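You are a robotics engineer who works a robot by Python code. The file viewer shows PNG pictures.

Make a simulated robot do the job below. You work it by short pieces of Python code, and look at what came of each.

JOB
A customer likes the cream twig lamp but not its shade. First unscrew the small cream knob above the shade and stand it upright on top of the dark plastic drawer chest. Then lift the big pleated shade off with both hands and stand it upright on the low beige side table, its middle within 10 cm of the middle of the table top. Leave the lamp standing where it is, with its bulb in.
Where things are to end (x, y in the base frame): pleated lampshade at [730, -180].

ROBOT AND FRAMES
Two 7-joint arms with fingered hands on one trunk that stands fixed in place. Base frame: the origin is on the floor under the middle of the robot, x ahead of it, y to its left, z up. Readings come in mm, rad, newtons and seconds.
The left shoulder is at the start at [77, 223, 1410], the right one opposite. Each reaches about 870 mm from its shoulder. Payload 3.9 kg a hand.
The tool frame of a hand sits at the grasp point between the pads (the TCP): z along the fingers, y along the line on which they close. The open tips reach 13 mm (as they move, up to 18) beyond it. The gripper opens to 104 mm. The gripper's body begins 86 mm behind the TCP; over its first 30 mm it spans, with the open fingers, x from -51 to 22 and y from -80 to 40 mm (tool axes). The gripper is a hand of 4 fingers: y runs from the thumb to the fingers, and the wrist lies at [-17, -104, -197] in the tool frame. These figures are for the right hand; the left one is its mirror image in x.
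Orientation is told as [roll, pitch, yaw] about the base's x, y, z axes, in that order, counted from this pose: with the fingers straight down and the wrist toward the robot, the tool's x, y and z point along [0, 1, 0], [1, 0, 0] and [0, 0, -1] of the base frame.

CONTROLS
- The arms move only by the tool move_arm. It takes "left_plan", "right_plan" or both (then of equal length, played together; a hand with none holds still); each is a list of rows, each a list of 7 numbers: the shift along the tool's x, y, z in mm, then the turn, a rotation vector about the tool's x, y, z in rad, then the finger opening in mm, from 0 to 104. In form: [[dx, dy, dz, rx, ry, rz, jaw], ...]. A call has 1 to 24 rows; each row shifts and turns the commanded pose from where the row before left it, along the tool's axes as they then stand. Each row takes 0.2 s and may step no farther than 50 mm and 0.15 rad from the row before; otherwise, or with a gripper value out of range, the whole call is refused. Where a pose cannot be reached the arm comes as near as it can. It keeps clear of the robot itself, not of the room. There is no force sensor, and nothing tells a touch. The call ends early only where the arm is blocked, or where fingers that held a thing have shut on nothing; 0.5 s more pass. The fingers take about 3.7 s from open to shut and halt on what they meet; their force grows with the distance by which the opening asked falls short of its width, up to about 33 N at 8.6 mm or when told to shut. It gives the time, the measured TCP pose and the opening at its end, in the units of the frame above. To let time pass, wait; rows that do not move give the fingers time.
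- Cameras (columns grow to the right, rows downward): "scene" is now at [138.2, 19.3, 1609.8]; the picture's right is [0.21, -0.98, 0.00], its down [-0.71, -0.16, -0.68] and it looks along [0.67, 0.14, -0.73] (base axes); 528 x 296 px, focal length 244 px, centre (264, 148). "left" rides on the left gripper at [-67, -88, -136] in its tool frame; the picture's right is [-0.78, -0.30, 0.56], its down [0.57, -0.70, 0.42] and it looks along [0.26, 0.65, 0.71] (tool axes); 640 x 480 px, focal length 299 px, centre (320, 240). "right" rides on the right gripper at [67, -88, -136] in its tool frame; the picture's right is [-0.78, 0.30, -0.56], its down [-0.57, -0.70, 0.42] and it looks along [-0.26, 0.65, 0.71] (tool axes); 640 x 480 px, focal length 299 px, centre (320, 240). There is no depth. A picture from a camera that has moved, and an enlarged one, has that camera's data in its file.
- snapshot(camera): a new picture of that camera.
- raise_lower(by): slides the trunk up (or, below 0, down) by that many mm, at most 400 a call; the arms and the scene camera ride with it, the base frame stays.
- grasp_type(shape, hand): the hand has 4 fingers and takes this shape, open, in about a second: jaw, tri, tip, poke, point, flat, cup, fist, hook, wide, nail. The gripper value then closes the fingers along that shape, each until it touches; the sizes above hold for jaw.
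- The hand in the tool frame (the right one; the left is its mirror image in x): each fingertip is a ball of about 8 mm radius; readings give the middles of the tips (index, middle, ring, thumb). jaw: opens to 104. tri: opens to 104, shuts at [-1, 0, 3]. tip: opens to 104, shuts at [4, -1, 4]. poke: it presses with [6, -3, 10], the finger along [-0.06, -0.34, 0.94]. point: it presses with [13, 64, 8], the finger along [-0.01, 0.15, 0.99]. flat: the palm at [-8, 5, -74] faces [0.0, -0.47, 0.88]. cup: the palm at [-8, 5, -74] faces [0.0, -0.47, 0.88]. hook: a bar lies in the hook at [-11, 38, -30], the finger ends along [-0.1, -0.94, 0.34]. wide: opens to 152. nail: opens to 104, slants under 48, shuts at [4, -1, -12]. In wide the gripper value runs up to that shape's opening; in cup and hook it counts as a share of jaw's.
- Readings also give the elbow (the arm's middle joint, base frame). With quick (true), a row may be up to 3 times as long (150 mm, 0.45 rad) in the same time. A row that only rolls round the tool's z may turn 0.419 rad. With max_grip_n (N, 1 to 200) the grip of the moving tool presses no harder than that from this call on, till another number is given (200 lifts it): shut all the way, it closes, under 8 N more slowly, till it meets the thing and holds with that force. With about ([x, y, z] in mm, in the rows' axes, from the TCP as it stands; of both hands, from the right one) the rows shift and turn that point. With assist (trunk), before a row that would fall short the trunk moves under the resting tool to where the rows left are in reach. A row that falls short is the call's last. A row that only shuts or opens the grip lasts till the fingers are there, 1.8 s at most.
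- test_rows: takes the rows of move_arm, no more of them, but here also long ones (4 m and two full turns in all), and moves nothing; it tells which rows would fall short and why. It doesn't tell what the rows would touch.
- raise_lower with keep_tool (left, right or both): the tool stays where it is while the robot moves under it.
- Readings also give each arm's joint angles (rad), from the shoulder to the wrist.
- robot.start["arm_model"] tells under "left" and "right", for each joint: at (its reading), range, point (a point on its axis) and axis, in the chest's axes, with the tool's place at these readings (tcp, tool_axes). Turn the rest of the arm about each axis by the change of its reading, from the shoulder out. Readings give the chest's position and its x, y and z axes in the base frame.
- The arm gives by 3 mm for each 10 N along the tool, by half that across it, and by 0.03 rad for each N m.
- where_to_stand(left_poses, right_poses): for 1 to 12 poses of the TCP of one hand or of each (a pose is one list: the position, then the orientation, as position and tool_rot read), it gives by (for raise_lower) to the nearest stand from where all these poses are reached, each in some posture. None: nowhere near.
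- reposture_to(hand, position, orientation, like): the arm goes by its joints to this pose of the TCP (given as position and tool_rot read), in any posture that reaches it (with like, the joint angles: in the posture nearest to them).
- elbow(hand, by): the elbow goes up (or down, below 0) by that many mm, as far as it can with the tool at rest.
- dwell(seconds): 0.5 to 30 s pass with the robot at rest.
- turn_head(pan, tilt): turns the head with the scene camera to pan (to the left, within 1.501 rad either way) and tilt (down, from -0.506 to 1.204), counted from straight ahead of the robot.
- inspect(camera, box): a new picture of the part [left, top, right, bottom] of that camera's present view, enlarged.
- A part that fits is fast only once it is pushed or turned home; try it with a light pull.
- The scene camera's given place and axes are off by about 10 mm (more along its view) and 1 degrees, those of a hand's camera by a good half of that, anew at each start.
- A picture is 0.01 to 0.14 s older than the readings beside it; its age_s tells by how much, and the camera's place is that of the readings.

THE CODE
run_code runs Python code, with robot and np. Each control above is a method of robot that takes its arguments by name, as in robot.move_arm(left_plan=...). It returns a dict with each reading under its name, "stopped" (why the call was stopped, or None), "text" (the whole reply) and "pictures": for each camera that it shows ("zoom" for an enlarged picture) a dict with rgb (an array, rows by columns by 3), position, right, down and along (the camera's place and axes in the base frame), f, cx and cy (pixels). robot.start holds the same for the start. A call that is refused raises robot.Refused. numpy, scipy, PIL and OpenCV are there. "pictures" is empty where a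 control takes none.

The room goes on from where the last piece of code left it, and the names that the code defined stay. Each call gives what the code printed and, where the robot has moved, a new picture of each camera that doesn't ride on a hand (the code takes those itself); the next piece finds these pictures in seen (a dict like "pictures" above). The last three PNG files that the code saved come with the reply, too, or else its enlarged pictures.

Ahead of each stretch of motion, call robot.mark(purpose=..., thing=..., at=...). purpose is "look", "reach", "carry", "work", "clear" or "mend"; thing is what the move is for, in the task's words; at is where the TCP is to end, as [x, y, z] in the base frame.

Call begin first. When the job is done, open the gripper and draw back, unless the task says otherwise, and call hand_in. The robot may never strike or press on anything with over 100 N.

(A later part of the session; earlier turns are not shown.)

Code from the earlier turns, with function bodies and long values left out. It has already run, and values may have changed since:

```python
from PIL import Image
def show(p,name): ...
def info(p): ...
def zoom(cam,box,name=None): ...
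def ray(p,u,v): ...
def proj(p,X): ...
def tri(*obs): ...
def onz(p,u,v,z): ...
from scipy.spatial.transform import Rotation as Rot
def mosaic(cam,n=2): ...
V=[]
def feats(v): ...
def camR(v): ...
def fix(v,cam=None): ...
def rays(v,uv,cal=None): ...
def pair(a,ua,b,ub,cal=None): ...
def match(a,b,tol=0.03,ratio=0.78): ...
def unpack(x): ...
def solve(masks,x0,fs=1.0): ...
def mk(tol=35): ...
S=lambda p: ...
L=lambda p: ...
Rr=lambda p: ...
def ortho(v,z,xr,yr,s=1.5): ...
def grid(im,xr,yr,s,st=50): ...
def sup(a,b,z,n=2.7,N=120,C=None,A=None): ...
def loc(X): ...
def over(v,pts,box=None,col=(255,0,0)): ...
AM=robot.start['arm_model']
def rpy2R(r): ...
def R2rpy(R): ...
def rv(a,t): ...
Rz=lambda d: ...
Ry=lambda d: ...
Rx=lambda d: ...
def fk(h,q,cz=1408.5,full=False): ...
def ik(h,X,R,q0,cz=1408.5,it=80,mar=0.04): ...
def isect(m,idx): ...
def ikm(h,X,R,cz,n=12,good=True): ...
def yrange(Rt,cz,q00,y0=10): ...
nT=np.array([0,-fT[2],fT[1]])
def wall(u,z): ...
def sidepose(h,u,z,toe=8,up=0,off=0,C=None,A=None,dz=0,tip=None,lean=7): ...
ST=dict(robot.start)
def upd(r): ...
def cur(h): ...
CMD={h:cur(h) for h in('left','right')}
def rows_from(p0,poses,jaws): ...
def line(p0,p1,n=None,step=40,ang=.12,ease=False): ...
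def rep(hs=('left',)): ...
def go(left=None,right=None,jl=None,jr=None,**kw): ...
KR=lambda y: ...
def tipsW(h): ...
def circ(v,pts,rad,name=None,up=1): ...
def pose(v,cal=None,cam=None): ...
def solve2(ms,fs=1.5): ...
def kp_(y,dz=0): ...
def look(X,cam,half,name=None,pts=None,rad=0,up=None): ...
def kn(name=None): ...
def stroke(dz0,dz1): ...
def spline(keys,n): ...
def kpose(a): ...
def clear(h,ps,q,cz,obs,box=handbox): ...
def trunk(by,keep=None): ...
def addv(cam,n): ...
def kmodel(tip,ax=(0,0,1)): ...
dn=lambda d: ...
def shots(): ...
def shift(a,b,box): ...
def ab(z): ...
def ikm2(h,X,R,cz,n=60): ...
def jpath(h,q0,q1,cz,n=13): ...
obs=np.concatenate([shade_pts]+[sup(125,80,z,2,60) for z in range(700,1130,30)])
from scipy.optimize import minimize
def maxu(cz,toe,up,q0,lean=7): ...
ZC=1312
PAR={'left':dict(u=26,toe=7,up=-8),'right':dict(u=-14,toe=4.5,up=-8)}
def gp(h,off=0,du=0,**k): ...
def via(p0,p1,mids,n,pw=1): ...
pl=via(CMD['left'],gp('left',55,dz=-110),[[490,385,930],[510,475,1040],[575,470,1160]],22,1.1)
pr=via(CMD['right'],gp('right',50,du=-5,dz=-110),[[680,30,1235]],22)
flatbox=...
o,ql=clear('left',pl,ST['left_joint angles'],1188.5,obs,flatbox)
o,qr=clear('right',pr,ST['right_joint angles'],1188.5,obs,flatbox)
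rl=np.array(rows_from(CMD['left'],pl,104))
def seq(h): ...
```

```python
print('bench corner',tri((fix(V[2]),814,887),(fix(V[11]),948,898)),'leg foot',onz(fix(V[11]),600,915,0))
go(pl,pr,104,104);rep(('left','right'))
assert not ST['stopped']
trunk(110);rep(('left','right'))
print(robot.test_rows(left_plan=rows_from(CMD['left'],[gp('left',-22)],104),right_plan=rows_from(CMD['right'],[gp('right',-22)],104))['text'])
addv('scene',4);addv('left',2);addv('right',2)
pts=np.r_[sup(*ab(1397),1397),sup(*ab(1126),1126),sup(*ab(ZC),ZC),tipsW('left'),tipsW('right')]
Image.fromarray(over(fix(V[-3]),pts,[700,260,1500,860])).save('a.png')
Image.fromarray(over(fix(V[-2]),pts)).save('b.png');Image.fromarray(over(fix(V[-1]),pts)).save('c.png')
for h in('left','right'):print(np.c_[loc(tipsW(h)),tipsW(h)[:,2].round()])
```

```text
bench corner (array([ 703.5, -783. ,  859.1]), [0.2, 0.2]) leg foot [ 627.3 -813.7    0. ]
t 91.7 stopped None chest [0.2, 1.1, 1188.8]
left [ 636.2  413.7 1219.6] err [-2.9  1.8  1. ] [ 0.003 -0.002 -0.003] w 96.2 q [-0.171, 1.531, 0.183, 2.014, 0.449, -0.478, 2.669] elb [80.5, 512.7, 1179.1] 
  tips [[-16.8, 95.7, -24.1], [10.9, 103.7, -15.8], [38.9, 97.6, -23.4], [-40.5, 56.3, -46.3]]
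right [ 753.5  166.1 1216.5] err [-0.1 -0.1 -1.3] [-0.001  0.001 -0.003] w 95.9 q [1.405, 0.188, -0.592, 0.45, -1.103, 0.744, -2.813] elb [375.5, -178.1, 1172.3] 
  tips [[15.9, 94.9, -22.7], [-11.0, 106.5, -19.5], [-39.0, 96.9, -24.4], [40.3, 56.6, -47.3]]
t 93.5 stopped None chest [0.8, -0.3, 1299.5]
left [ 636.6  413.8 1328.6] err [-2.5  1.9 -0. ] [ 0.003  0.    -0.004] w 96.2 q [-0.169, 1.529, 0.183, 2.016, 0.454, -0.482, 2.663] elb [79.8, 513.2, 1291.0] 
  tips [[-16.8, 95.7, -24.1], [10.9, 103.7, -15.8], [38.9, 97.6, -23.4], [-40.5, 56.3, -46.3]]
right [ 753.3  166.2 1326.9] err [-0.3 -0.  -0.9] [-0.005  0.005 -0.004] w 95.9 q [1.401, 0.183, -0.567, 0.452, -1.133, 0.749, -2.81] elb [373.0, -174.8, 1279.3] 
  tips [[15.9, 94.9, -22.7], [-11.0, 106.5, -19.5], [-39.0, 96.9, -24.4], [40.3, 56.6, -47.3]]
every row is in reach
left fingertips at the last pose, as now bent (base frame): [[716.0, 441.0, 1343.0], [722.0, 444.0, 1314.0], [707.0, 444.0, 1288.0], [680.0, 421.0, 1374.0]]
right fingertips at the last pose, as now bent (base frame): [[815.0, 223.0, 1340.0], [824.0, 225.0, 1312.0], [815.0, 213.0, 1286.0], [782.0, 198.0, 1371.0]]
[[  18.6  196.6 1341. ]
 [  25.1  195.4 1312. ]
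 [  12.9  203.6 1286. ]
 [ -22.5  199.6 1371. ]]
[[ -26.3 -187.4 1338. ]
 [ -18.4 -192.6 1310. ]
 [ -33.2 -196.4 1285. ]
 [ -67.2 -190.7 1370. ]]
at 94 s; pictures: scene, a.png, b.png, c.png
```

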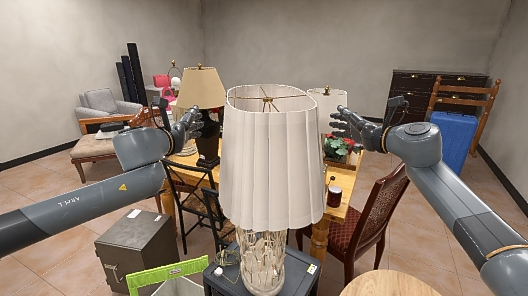

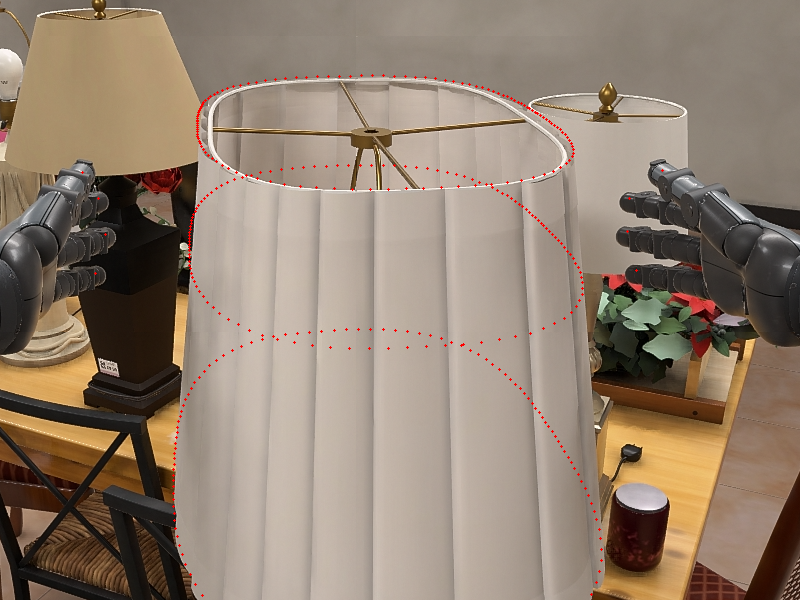

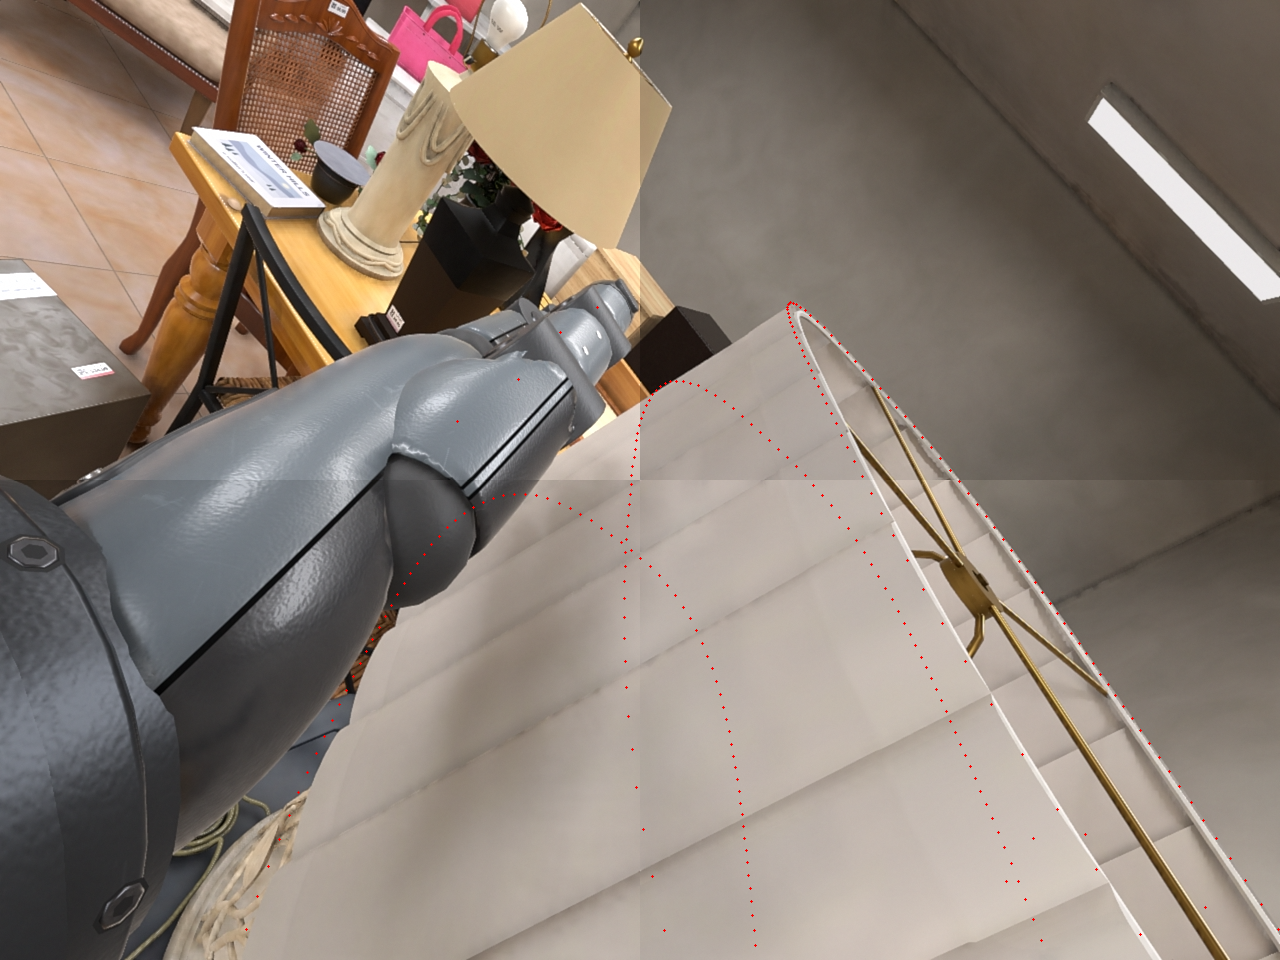

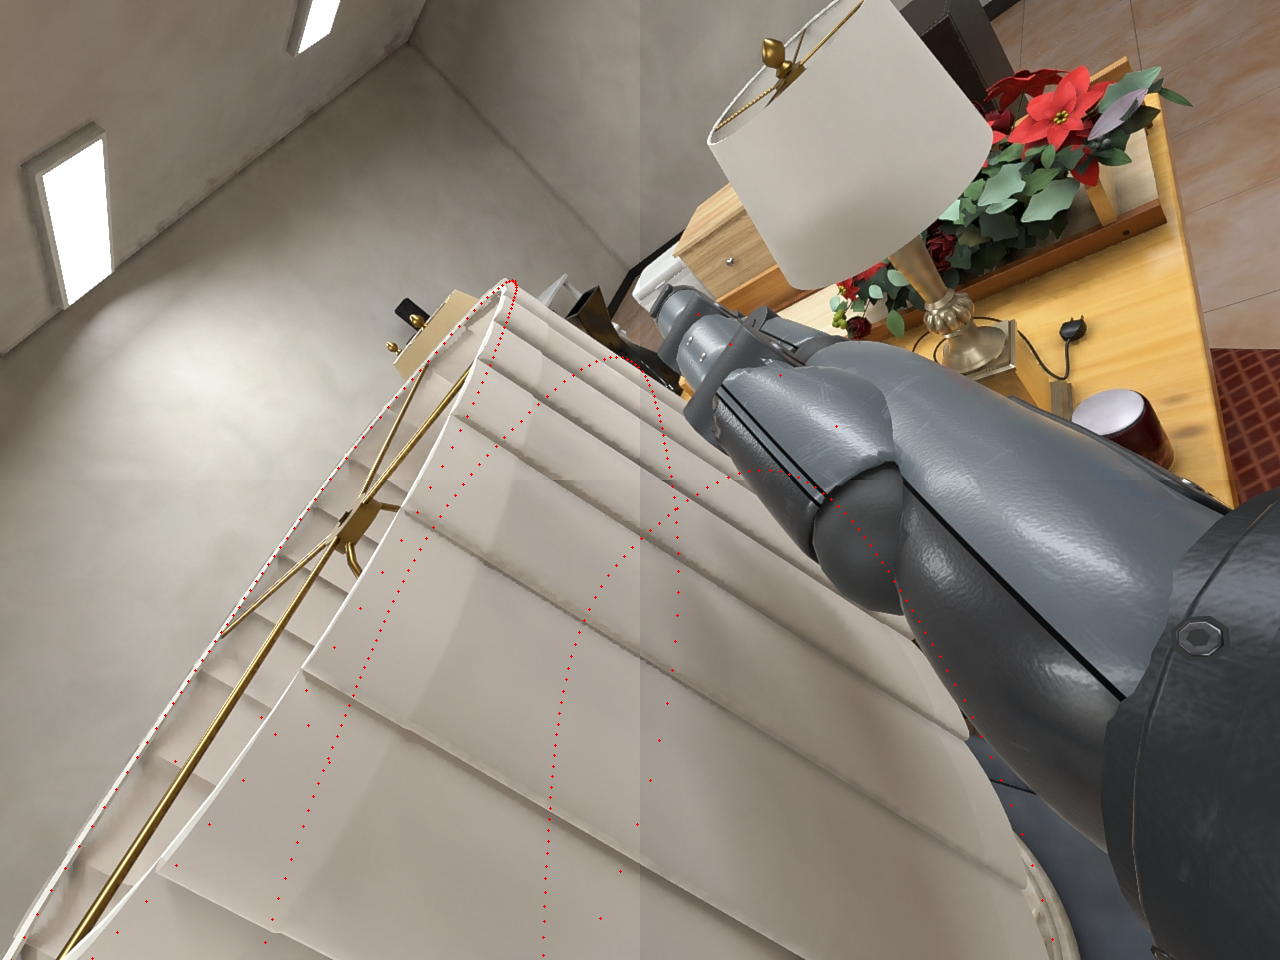

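```python
BI={'left':-2.,'right':0.}
def both(d,**k): return gp('left',d+BI['left'],**k),gp('right',d+BI['right'],**k)
def go2(t,n,ease=True,**kw):
    return go(line(CMD['left'],t[0],n,ease=ease),line(CMD['right'],t[1],n,ease=ease),104,104,**kw)
def sq(A=34):
    for h,s in(('left',1),('right',-1)):
        X,R=cur(h);e=Rz(-A)@(X-CMD[h][0]);w=Rz(-A)@Rot.from_matrix(R@CMD[h][1].T).as_rotvec()
        print(h,'err',e.round(1),'rot',w.round(3),'tips n',(np.array(ST[h+'_fingertips'])@nT).round(1),'tip y',loc(tipsW(h))[:,1],'q',ST[h+'_joint angles'])
SB=[204,74,336,148]
def ss(): p=zoom('scene',SB);p['cam']='scene';return p
b0=ss()
go2(both(0),6,max_grip_n=200);sq();b1=ss()
go2(both(-5),2);sq();b2=ss()
hubbox=(230,80,280,120);rimbox=(200,135,330,185)
for b in(b1,b2):print(shift(b0,b,hubbox),shift(b0,b,rimbox))
Image.fromarray(np.vstack([b0['rgb'],b2['rgb']])).resize((1056,1184),Image.BICUBIC).save('a.png')
```

```text
left err [-0.9  3.   2.3] rot [ 0.003 -0.001 -0.004] tips n [-66.3 -62.8 -66.5 -67.3] tip y [139.7 138.5 146.6 142.6] q [0.216, 1.351, -0.094, 2.014, 0.426, -0.681, 2.538]
right err [-1.  -1.7 -1.4] rot [-0.001  0.002 -0.005] tips n [-64.7 -67.3 -67.1 -68.4] tip y [-139.3 -144.5 -148.3 -142.6] q [1.382, 0.161, -0.623, 0.564, -1.196, 0.658, -2.688]
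left err [-2.9  1.1  2. ] rot [ 0.003 -0.001 -0.004] tips n [-66.3 -69.6 -66.5 -67.3] tip y [132.7 138.4 139.7 135.7] q [0.244, 1.342, -0.117, 2.012, 0.417, -0.695, 2.541]
right err [-1.  -0.3  0.4] rot [ 0.     0.002 -0.005] tips n [-66.  -69.1 -67.1 -68.4] tip y [-134.1 -139.9 -141.9 -136.2] q [1.381, 0.162, -0.632, 0.581, -1.204, 0.648, -2.665]
[-0.19  0.18  0.96] [-0.18  0.05  0.96]
[-0.88  0.01  0.9 ] [-0.91 -0.    0.69]
at 97 s; pictures: scene, a.png
```

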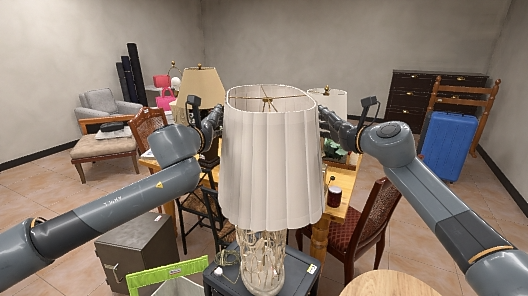

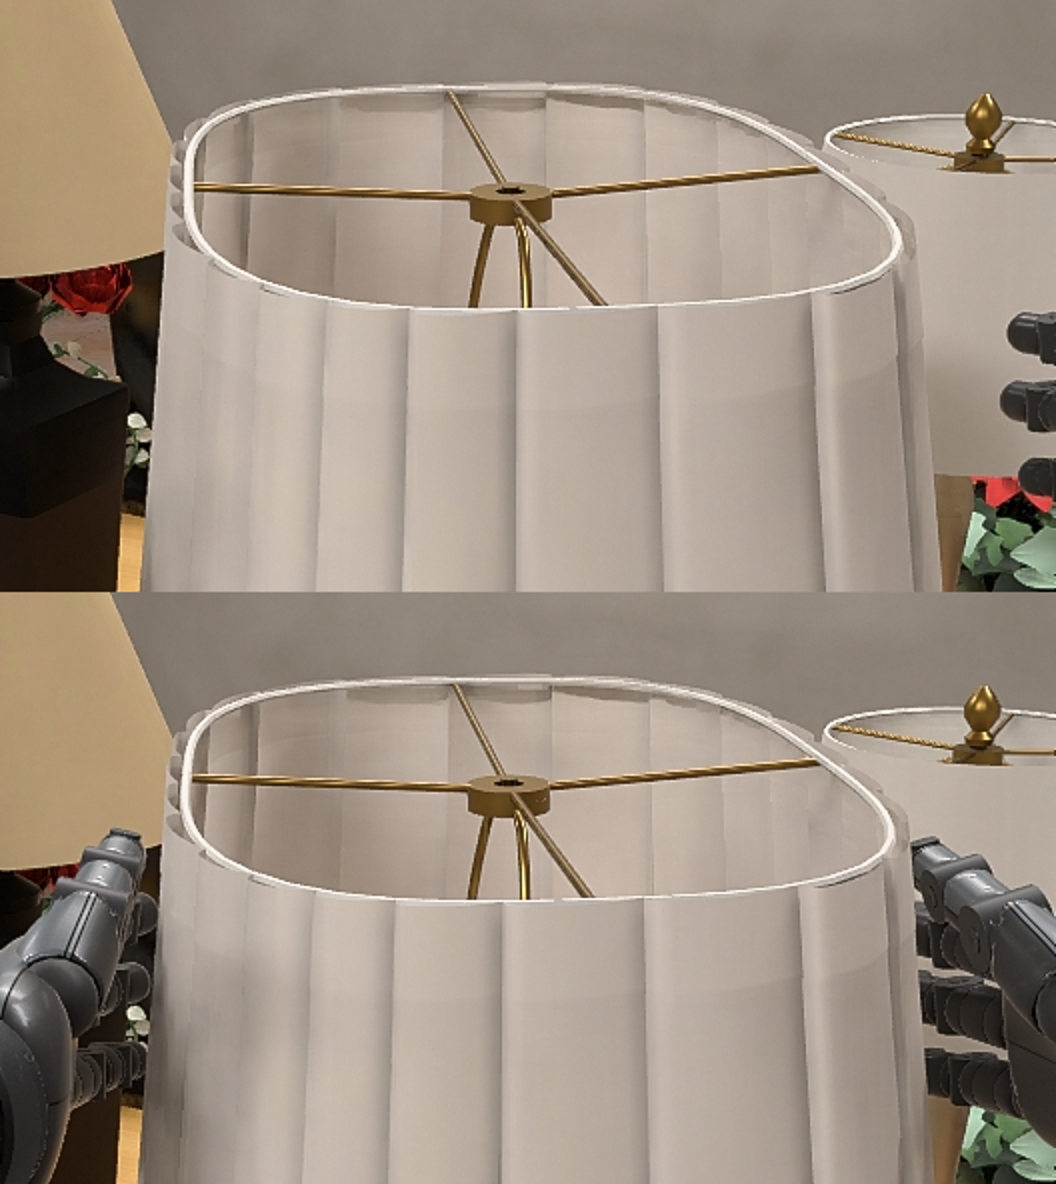

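```python
go2(both(-13),3);sq();b3=ss()
print(shift(b0,b3,hubbox))
Image.fromarray(np.vstack([b2['rgb'],b3['rgb']])).resize((1056,1184),Image.BICUBIC).save('a.png')
def hc():
    o=[]
    for h in('left','right'):
        p=robot.snapshot(camera=h)['pictures'][h];p['cam']=h;o.append(p)
    return o
h3=hc();Image.fromarray(np.hstack([p['rgb'] for p in h3])).save('b.png')
```

```text
left err [-0.9  4.1  2.4] rot [ 0.005 -0.002  0.01 ] tips n [-68.  -68.8 -68.7 -67.3] tip y [130.4 133.9 138.1 131.2] q [0.283, 1.323, -0.148, 2.009, 0.393, -0.726, 2.548]
right err [-1.  -4.4  0.7] rot [-0.002  0.006 -0.021] tips n [-66.8 -66.7 -67.1 -68.4] tip y [-132.2 -135.1 -139.1 -132.7] q [1.375, 0.169, -0.651, 0.611, -1.227, 0.621, -2.623]
[-0.13  0.16  0.87]
at 98 s; pictures: scene, a.png, b.png
```

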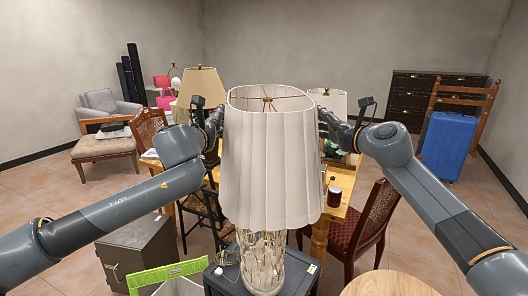

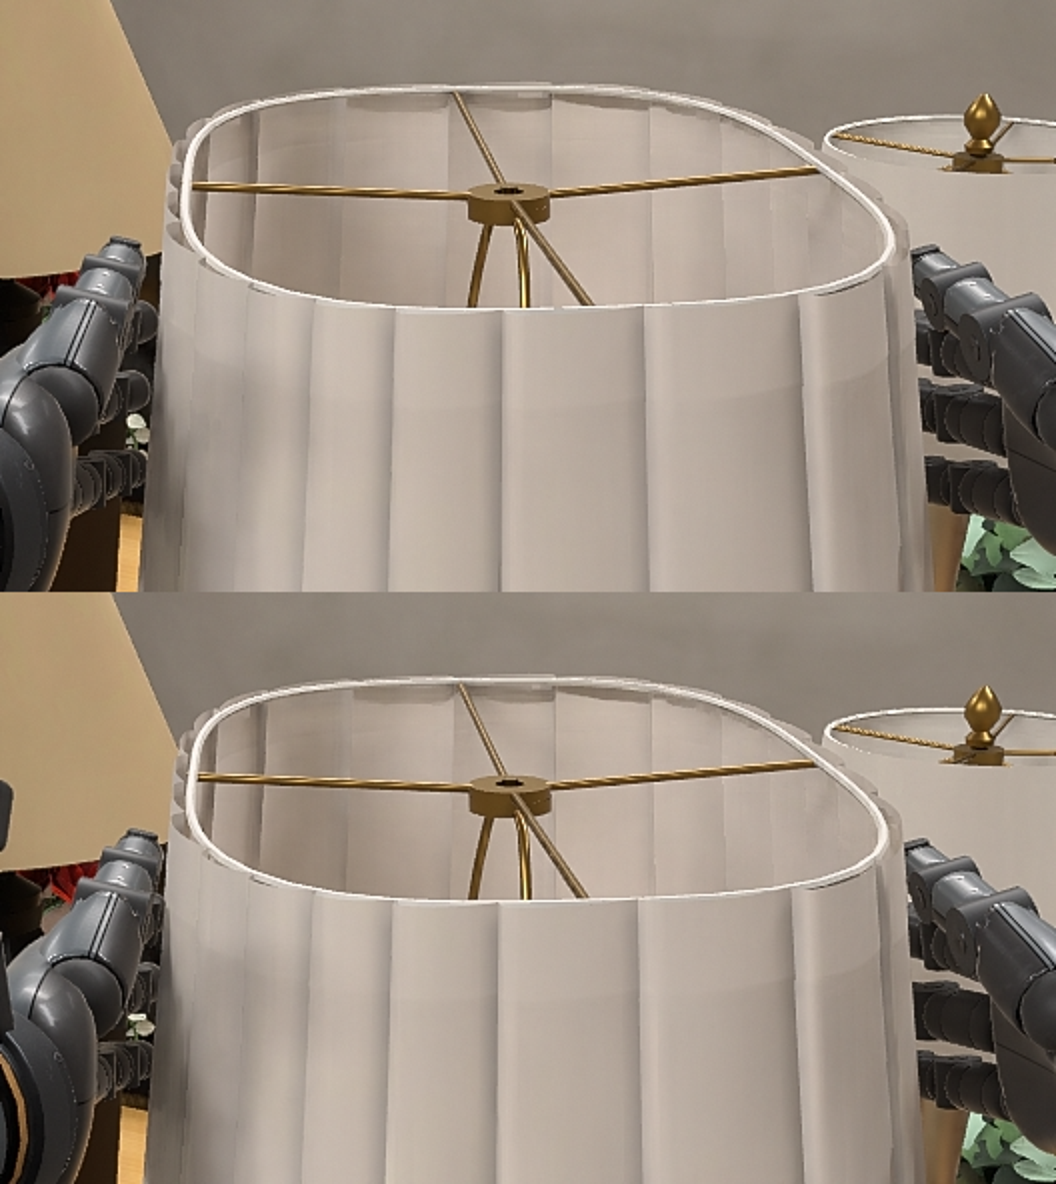

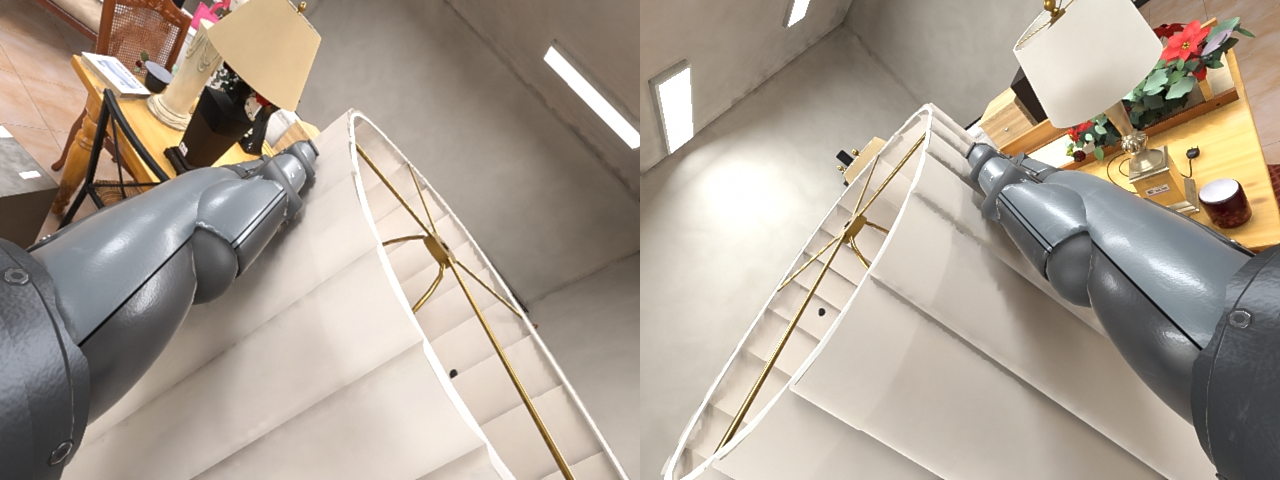

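```python
D=-18
go2(both(D),2);sq();b4=ss();h4=hc();print(shift(b0,b4,hubbox))
lamp0=zoom('scene',[200,222,332,296])
robot.mark(purpose='carry',thing='big pleated shade',at=[730,-180,810])
trunk(25);sq();b5=ss();h5=hc();print(shift(b4,b5,hubbox),shift(b4,b5,rimbox))
Image.fromarray(np.vstack([b4['rgb'],b5['rgb']])).resize((1056,1184),Image.BICUBIC).save('a.png')
Image.fromarray(np.vstack([np.hstack([p['rgb'] for p in hh]) for hh in(h4,h5)])).save('b.png')
```

```text
left err [-0.9  6.7  1.9] rot [ 0.005 -0.001  0.015] tips n [-67.  -67.8 -67.1 -67.3] tip y [127.5 130.8 134.3 129. ] q [0.302, 1.312, -0.164, 2.005, 0.384, -0.74, 2.55]
right err [-0.6 -3.1 -0.2] rot [-0.002  0.006 -0.022] tips n [-68.5 -69.9 -67.8 -68.4] tip y [-127.6 -132.  -133.7 -126.5] q [1.372, 0.169, -0.66, 0.627, -1.236, 0.609, -2.604]
[0.81 0.03 0.87]
left err [-0.1  4.7 -0.7] rot [0.003 0.009 0.012] tips n [-66.2 -66.2 -65.9 -67.3] tip y [124.7 126.9 130.9 126.9] q [0.309, 1.326, -0.175, 2.005, 0.394, -0.737, 2.562]
right err [ 0.1 -3.6 -2.9] rot [ 0.001  0.012 -0.019] tips n [-65.1 -65.6 -65.5 -68.4] tip y [-124.7 -128.1 -131.6 -127. ] q [1.379, 0.176, -0.677, 0.627, -1.218, 0.609, -2.597]
[-1.81 31.24  0.65] [-0.64 -2.09  0.54]
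at 100 s; pictures: scene, a.png, b.png
```

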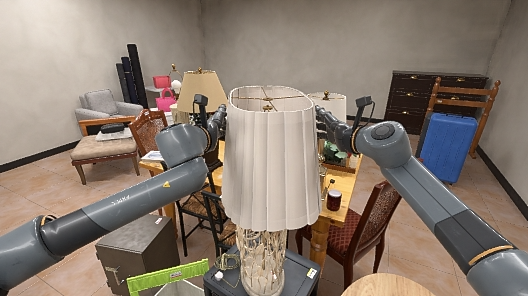

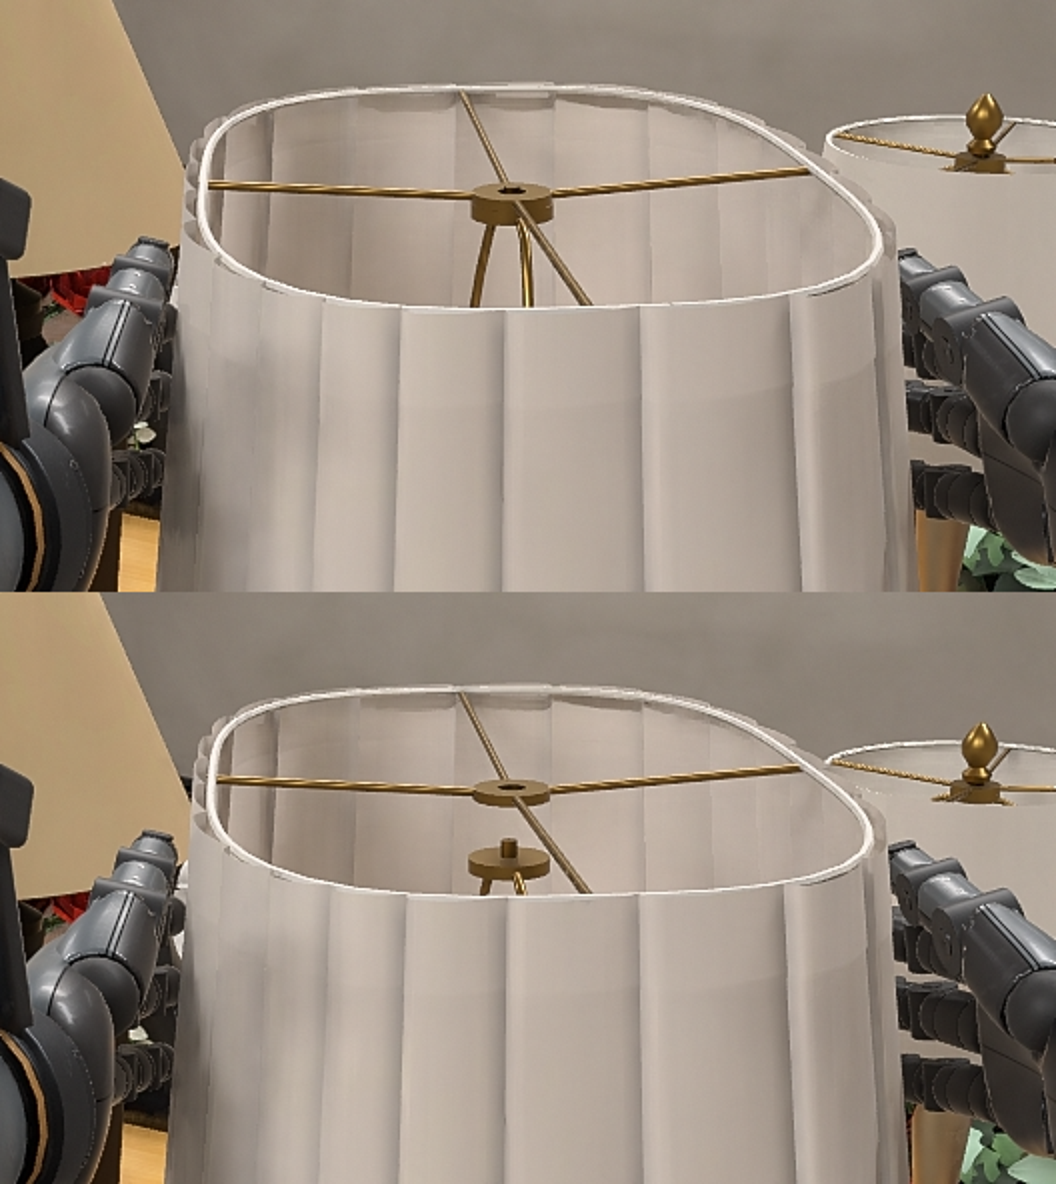

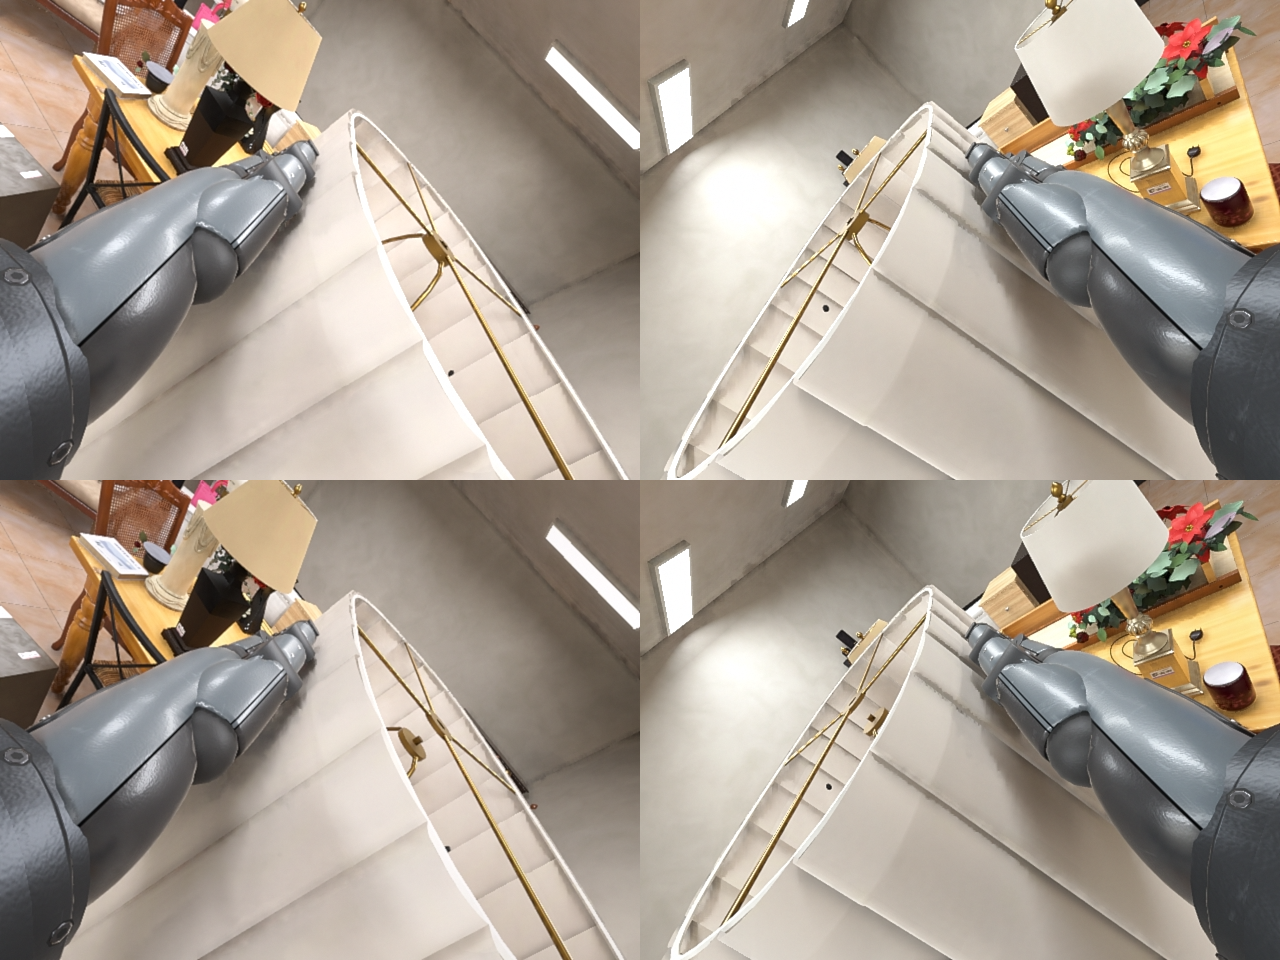

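```python
def width(b):
    im=b['rgb'].astype(int);m=((im[...,0]-im[...,2])>42)&(im[...,0]<200)&(im[...,2]<75)
    m=m[80:106,94:414];c=np.where(m.any(0))[0];return c.min()+94,c.max()+94,c.max()-c.min()
print([width(b) for b in(b0,b1,b2,b3,b4,b5)])
b6=ss();print(width(b6))
upd(robot.dwell(seconds=0.7));print(ST['t']);sq();b7=ss();print(width(b7))
Image.fromarray(np.vstack([b6['rgb'],b7['rgb']])).resize((1056,1184),Image.BICUBIC).save('a.png')
```

```text
[(np.int64(97), np.int64(408), np.int64(311)), (np.int64(97), np.int64(407), np.int64(310)), (np.int64(96), np.int64(407), np.int64(311)), (np.int64(99), np.int64(406), np.int64(307)), (np.int64(104), np.int64(403), np.int64(299)), (np.int64(94), np.int64(399), np.int64(305))]
(np.int64(94), np.int64(399), np.int64(305))
100.5
left err [-0.2  3.2 -0.2] rot [0.003 0.007 0.01 ] tips n [-65.5 -64.7 -65.5 -67.3] tip y [122.5 123.8 128.9 125.4] q [0.309, 1.325, -0.175, 2.005, 0.394, -0.735, 2.562]
right err [-0.3 -2.8 -3.8] rot [ 0.     0.012 -0.017] tips n [-64.6 -65.3 -64.1 -68.4] tip y [-123.4 -126.5 -129.2 -126.1] q [1.379, 0.175, -0.677, 0.623, -1.216, 0.611, -2.601]
(np.int64(233), np.int64(245), np.int64(12))
at 101 s; pictures: scene, a.png
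```

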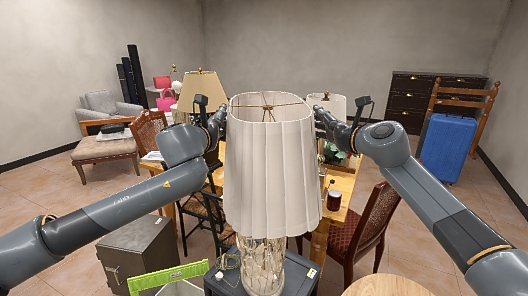

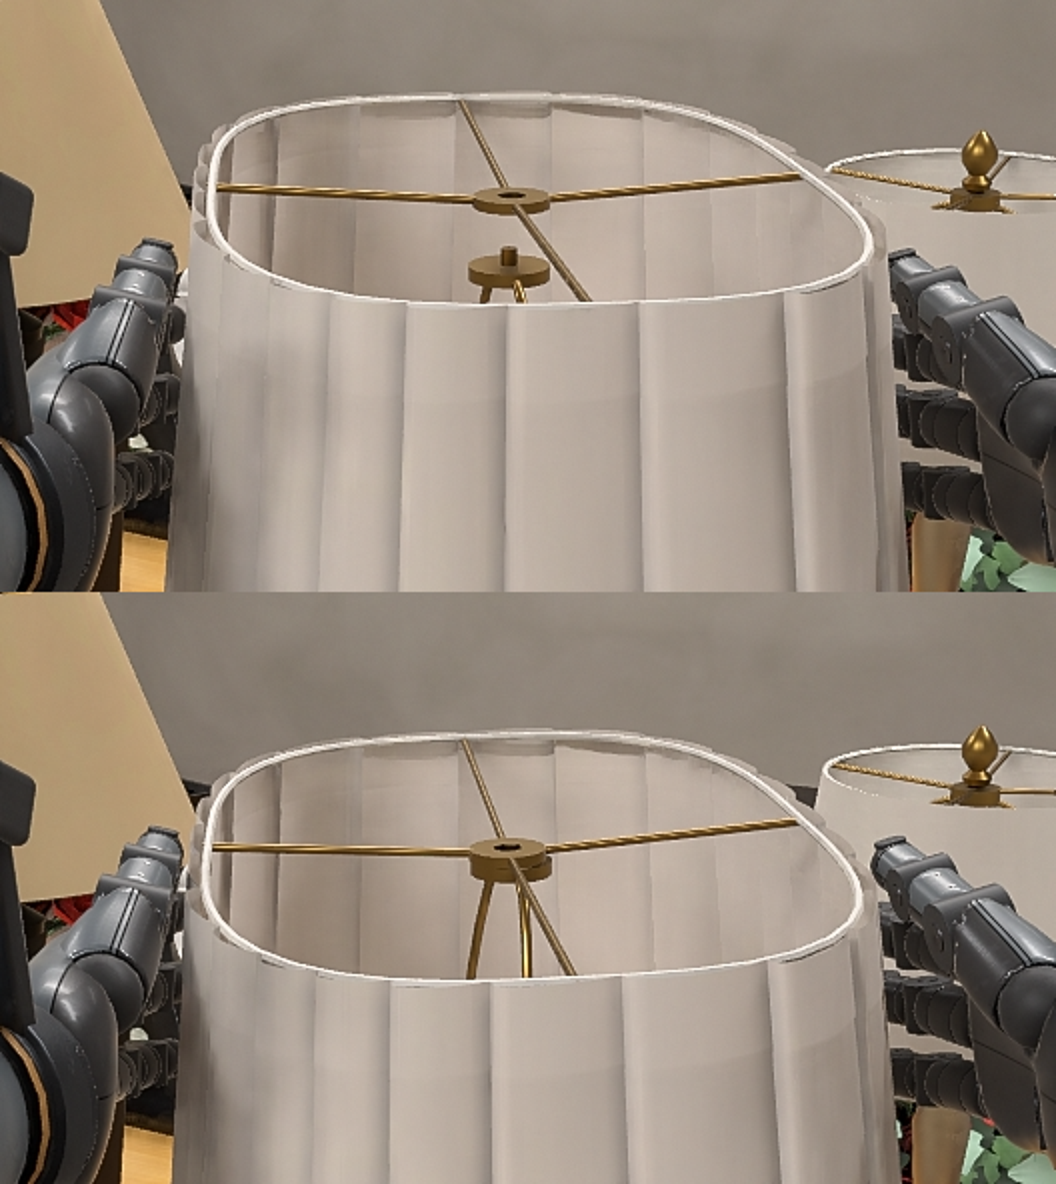

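```python
robot.mark(purpose='mend',thing='big pleated shade',at=[float(a) for a in both(0)[0][0].round()])
go2(both(0,dz=25),4);print(ST['t']);sq();b8=ss()
upd(robot.dwell(seconds=2));print(ST['t']);b9=ss()
Image.fromarray(np.vstack([b8['rgb'],b9['rgb']])).resize((1056,1184),Image.BICUBIC).save('a.png')
```

```text
102.2
left err [-2.6  2.2  2.2] rot [ 0.003 -0.002 -0.003] tips n [-65.9 -59.1 -66.5 -67.3] tip y [138.7 134.2 145.9 141.8] q [0.225, 1.356, -0.098, 2.016, 0.429, -0.686, 2.541]
right err [-1.6 -1.2 -0.8] rot [ 0.001  0.001 -0.002] tips n [-63.5 -66.3 -67.6 -68.4] tip y [-137.4 -142.7 -148.  -142. ] q [1.388, 0.168, -0.641, 0.565, -1.175, 0.654, -2.684]
104.2
at 104 s; pictures: scene, a.png
```

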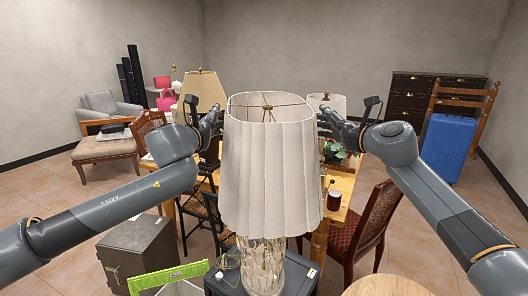

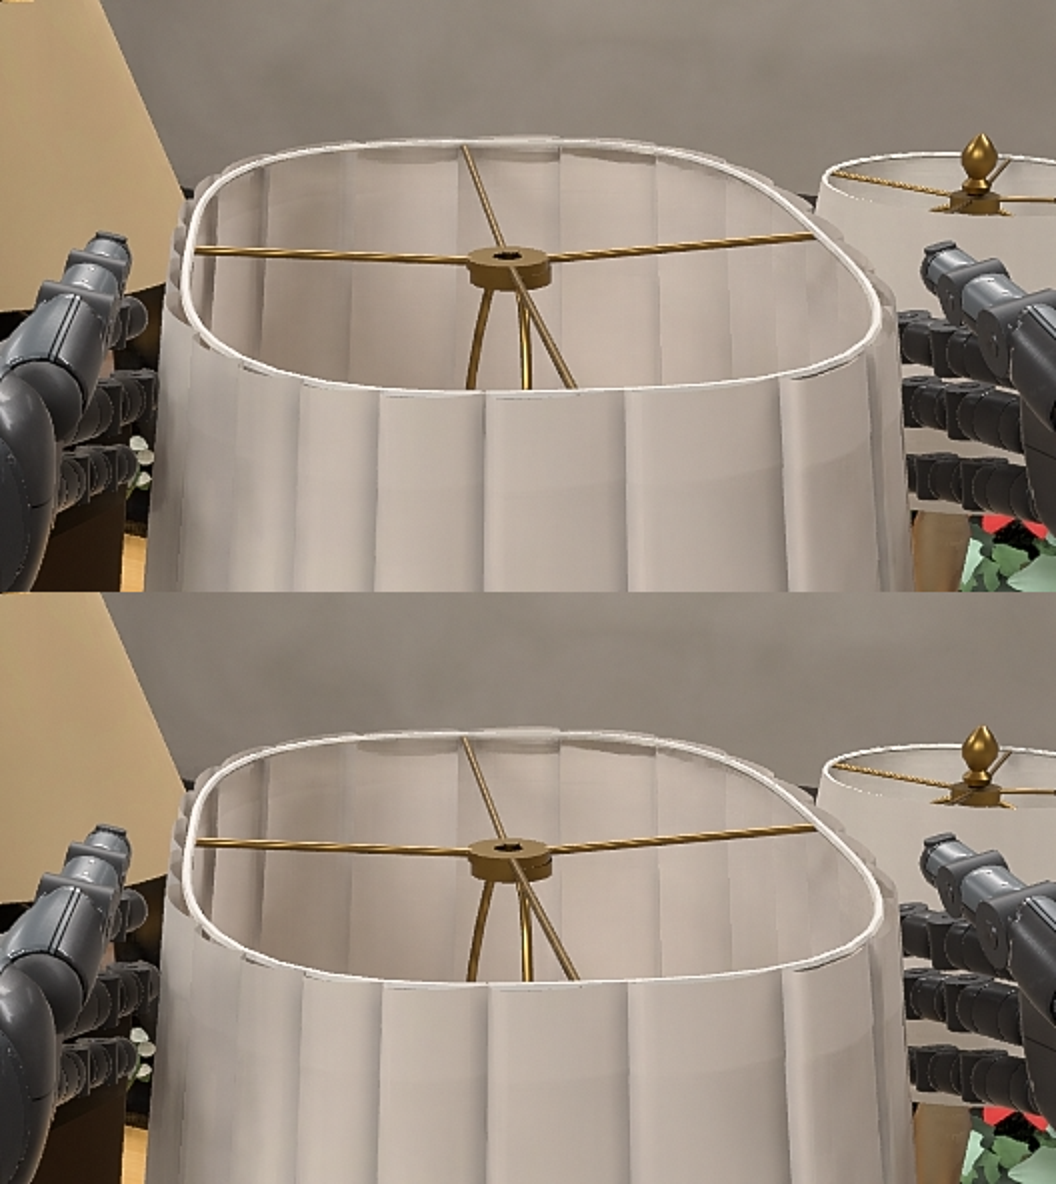

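```python
v=fix(b9)
e1,e2,e3=onz(v,97.5,125,1393),onz(v,408,118,1393),onz(v,232,73,1393.5);hb9=onz(v,254,128,1387)
print(e1,e2,e3,hb9,np.linalg.norm(e1-e2),np.degrees(np.arctan2(*(e1-e2)[[1,0]]))-90,np.degrees(np.arctan2(*(e3-hb9)[[1,0]])))
v=fix(b0)
f1,f2,f3=onz(v,97.5,93.5,1393),onz(v,410,85,1393),onz(v,225,46,1393.5);hb0=onz(v,255,95.5,1387)
print(f1,f2,f3,hb0,np.linalg.norm(f1-f2),np.degrees(np.arctan2(*(f1-f2)[[1,0]]))-90,np.degrees(np.arctan2(*(f3-hb0)[[1,0]])))
AG=31.;A0=np.radians(AG);ZC=1320
PAR={'left':dict(u=38,toe=6,up=-8),'right':dict(u=6,toe=5,up=-8)}
def gp(h,off=0,du=0,**k):
    p=PAR[h];X,R=sidepose(h,p['u'],ZC,p['toe'],p['up'],off=off,lean=6,**k)
    return X+Rz(k.get('A',AG))@np.array([du,0,0]),R
t_=[both(-3),both(-30),both(-30,du=-45,dz=140)]
print(robot.test_rows(left_plan=rows_from(CMD['left'],[t[0] for t in t_],104),right_plan=rows_from(CMD['right'],[t[1] for t in t_],104))['text'])
q=ST['right_joint angles']
for t in t_:q,e=ik('right',*t[1],q,1323.5);print(q.round(2),e)
```

```text
[ 708.9  428.5 1393. ] [ 825.8  236.8 1393. ] [ 917.7  425.9 1393.5] [ 771.5  335.2 1387. ] 224.53173495076368 31.375130709268234 31.814762748570406
[ 705.4  424.  1393. ] [ 828.   237.3 1393. ] [ 914.3  430.5 1393.5] [ 772.5  334.7 1387. ] 223.35543422983915 33.2916430959239 34.04293820566675
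every row is in reach
left fingertips at the last pose, as now bent (base frame): [[699.0, 417.0, 1491.0], [705.0, 418.0, 1462.0], [691.0, 419.0, 1436.0], [662.0, 399.0, 1522.0]]
right fingertips at the last pose, as now bent (base frame): [[781.0, 217.0, 1488.0], [792.0, 217.0, 1460.0], [782.0, 206.0, 1434.0], [750.0, 191.0, 1519.0]]
[ 1.4   0.09 -0.62  0.48 -1.16  0.6  -2.74] 0.09357382279363403
[ 1.39  0.08 -0.66  0.52 -1.19  0.55 -2.67] 0.011894549167819077
[ 1.57  0.32 -0.76  0.77 -1.31  0.64 -2.2 ] 0.002032664867937738
at 104 s; pictures: scene
```

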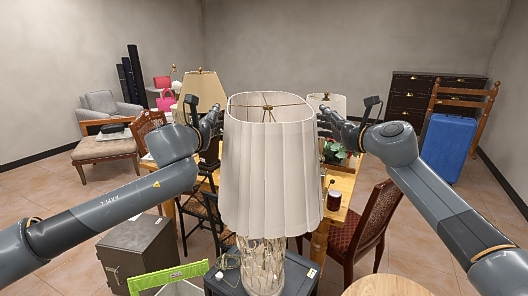

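```python
ks=[both(2),both(-10),both(-24)]
pl=line(CMD['left'],ks[0][0],3)+line(ks[0][0],ks[1][0],3)+line(ks[1][0],ks[2][0],18)
pr=line(CMD['right'],ks[0][1],3)+line(ks[0][1],ks[1][1],3)+line(ks[1][1],ks[2][1],18)
go(pl,pr,104,104);print(ST['t']);sq(AG);b10=ss()
upd(robot.dwell(seconds=1.5));print(ST['t']);sq(AG);b11=ss()
Image.fromarray(np.vstack([b10['rgb'],b11['rgb']])).resize((1056,1184),Image.BICUBIC).save('a.png')
```

```text
109.5
left err [0.4 6.2 0.2] rot [0.002 0.002 0.022] tips n [-64.9 -66.1 -65.8 -67.3] tip y [118.6 121.8 125.2 121.5] q [0.333, 1.271, -0.216, 1.929, 0.368, -0.658, 2.527]
right err [ 0.  -6.4 -1.1] rot [-0.001  0.003 -0.02 ] tips n [-65.6 -66.3 -67.6 -68.4] tip y [-121.5 -124.4 -129.2 -124.3] q [1.386, 0.103, -0.668, 0.539, -1.201, 0.543, -2.648]
111.0
left err [0.4 3.7 1.5] rot [0.004 0.001 0.013] tips n [-67.4 -66.7 -66.7 -67.3] tip y [117.6 119.  122.7 118.6] q [0.335, 1.272, -0.218, 1.927, 0.375, -0.651, 2.524]
right err [ 0.7 -4.7 -0.8] rot [-0.001  0.004 -0.015] tips n [-65.6 -66.2 -65.4 -68.4] tip y [-119.4 -122.3 -124.7 -122.4] q [1.386, 0.099, -0.665, 0.536, -1.196, 0.548, -2.655]
at 111 s; pictures: scene, a.png
```

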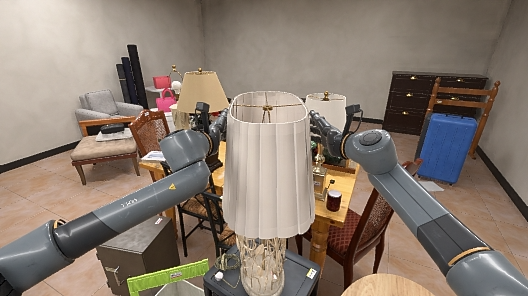

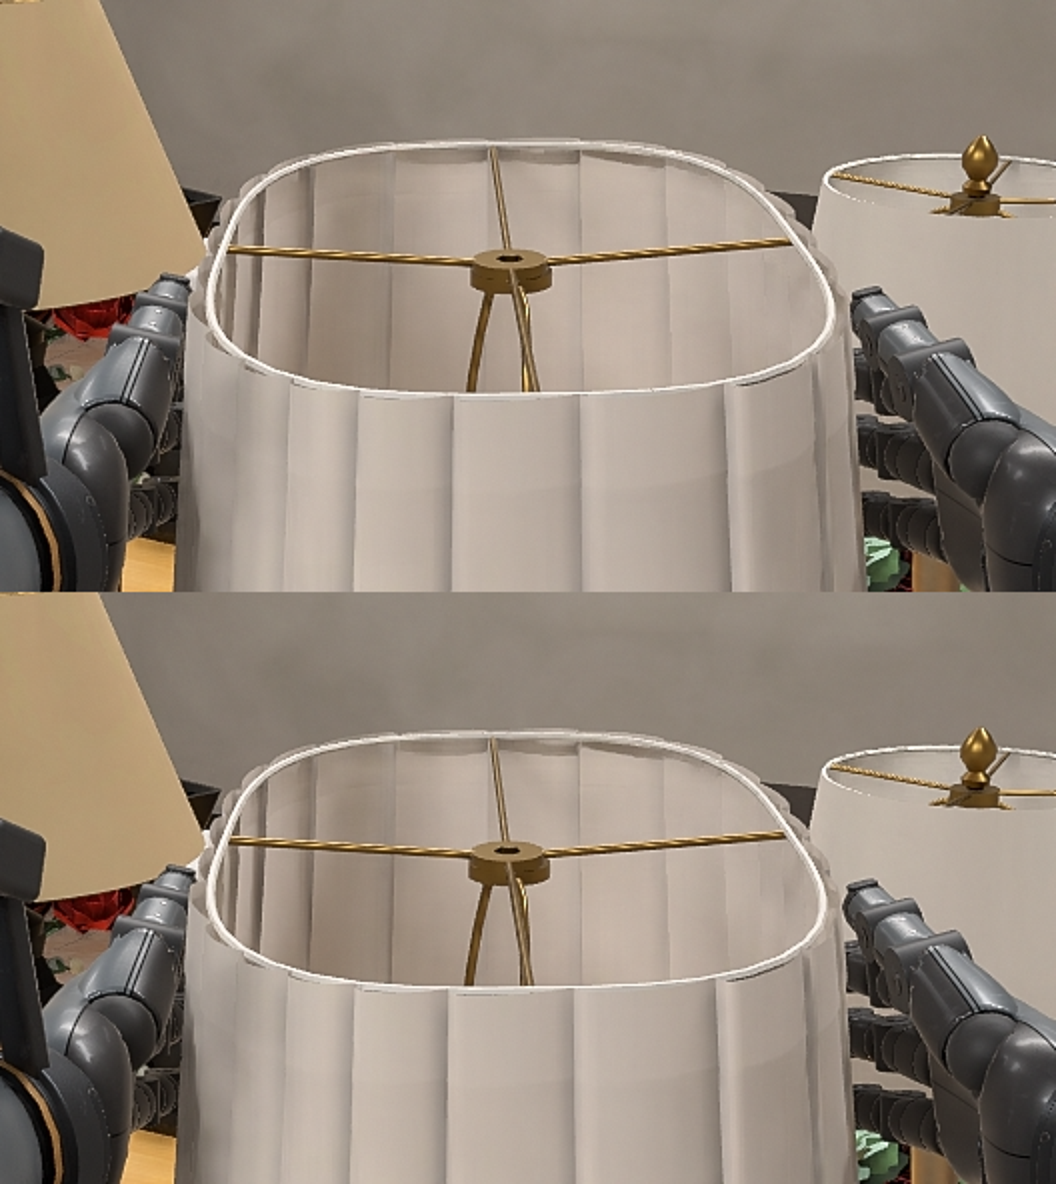

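```python
D=-30
robot.mark(purpose='carry',thing='big pleated shade',at=[730,-180,810])
go2(both(D),8,ease=False);print(ST['t']);sq(AG);b12=ss()
trunk(16);print(ST['t']);sq(AG);b13=ss();h13=hc()
upd(robot.dwell(seconds=3));print(ST['t']);sq(AG);b14=ss();h14=hc()
Image.fromarray(np.vstack([b12['rgb'][40:240],b13['rgb'][40:240],b14['rgb'][40:240]])).resize((1056,1200),Image.BICUBIC).save('a.png')
Image.fromarray(np.vstack([np.hstack([p['rgb'] for p in hh]) for hh in(h13,h14)])).save('b.png')
```

```text
113.1
left err [0.9 6.2 1.2] rot [0.005 0.002 0.022] tips n [-66.7 -66.7 -66.7 -67.8] tip y [114.2 116.4 120.  115.9] q [0.358, 1.257, -0.234, 1.922, 0.363, -0.672, 2.525]
right err [ 1.5 -5.8 -1.4] rot [-0.001  0.003 -0.023] tips n [-67.4 -67.5 -66.5 -68.4] tip y [-117.  -119.5 -121.7 -117.8] q [1.386, 0.099, -0.675, 0.546, -1.206, 0.531, -2.634]
114.0
left err [0.7 5.6 0.2] rot [0.006 0.007 0.021] tips n [-66.1 -66.7 -66.1 -68.3] tip y [113.1 115.7 118.8 115.6] q [0.361, 1.265, -0.239, 1.923, 0.365, -0.67, 2.534]
right err [ 1.3 -5.7 -2.6] rot [ 0.002  0.006 -0.024] tips n [-65.9 -67.5 -66.5 -68.4] tip y [-115.4 -119.3 -121.6 -117.8] q [1.393, 0.105, -0.705, 0.548, -1.176, 0.524, -2.627]
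117.6
left err [0.5 5.5 0.7] rot [0.004 0.005 0.019] tips n [-66.4 -66.7 -66.7 -68.1] tip y [113.  115.3 119.  115.3] q [0.361, 1.265, -0.239, 1.922, 0.367, -0.667, 2.534]
right err [ 1.3 -5.5 -2.2] rot [ 0.003  0.008 -0.023] tips n [-65.5 -66.7 -66.5 -68.4] tip y [-114.9 -118.1 -121.2 -117.6] q [1.395, 0.103, -0.703, 0.543, -1.175, 0.527, -2.632]
at 118 s; pictures: scene, a.png, b.png
```

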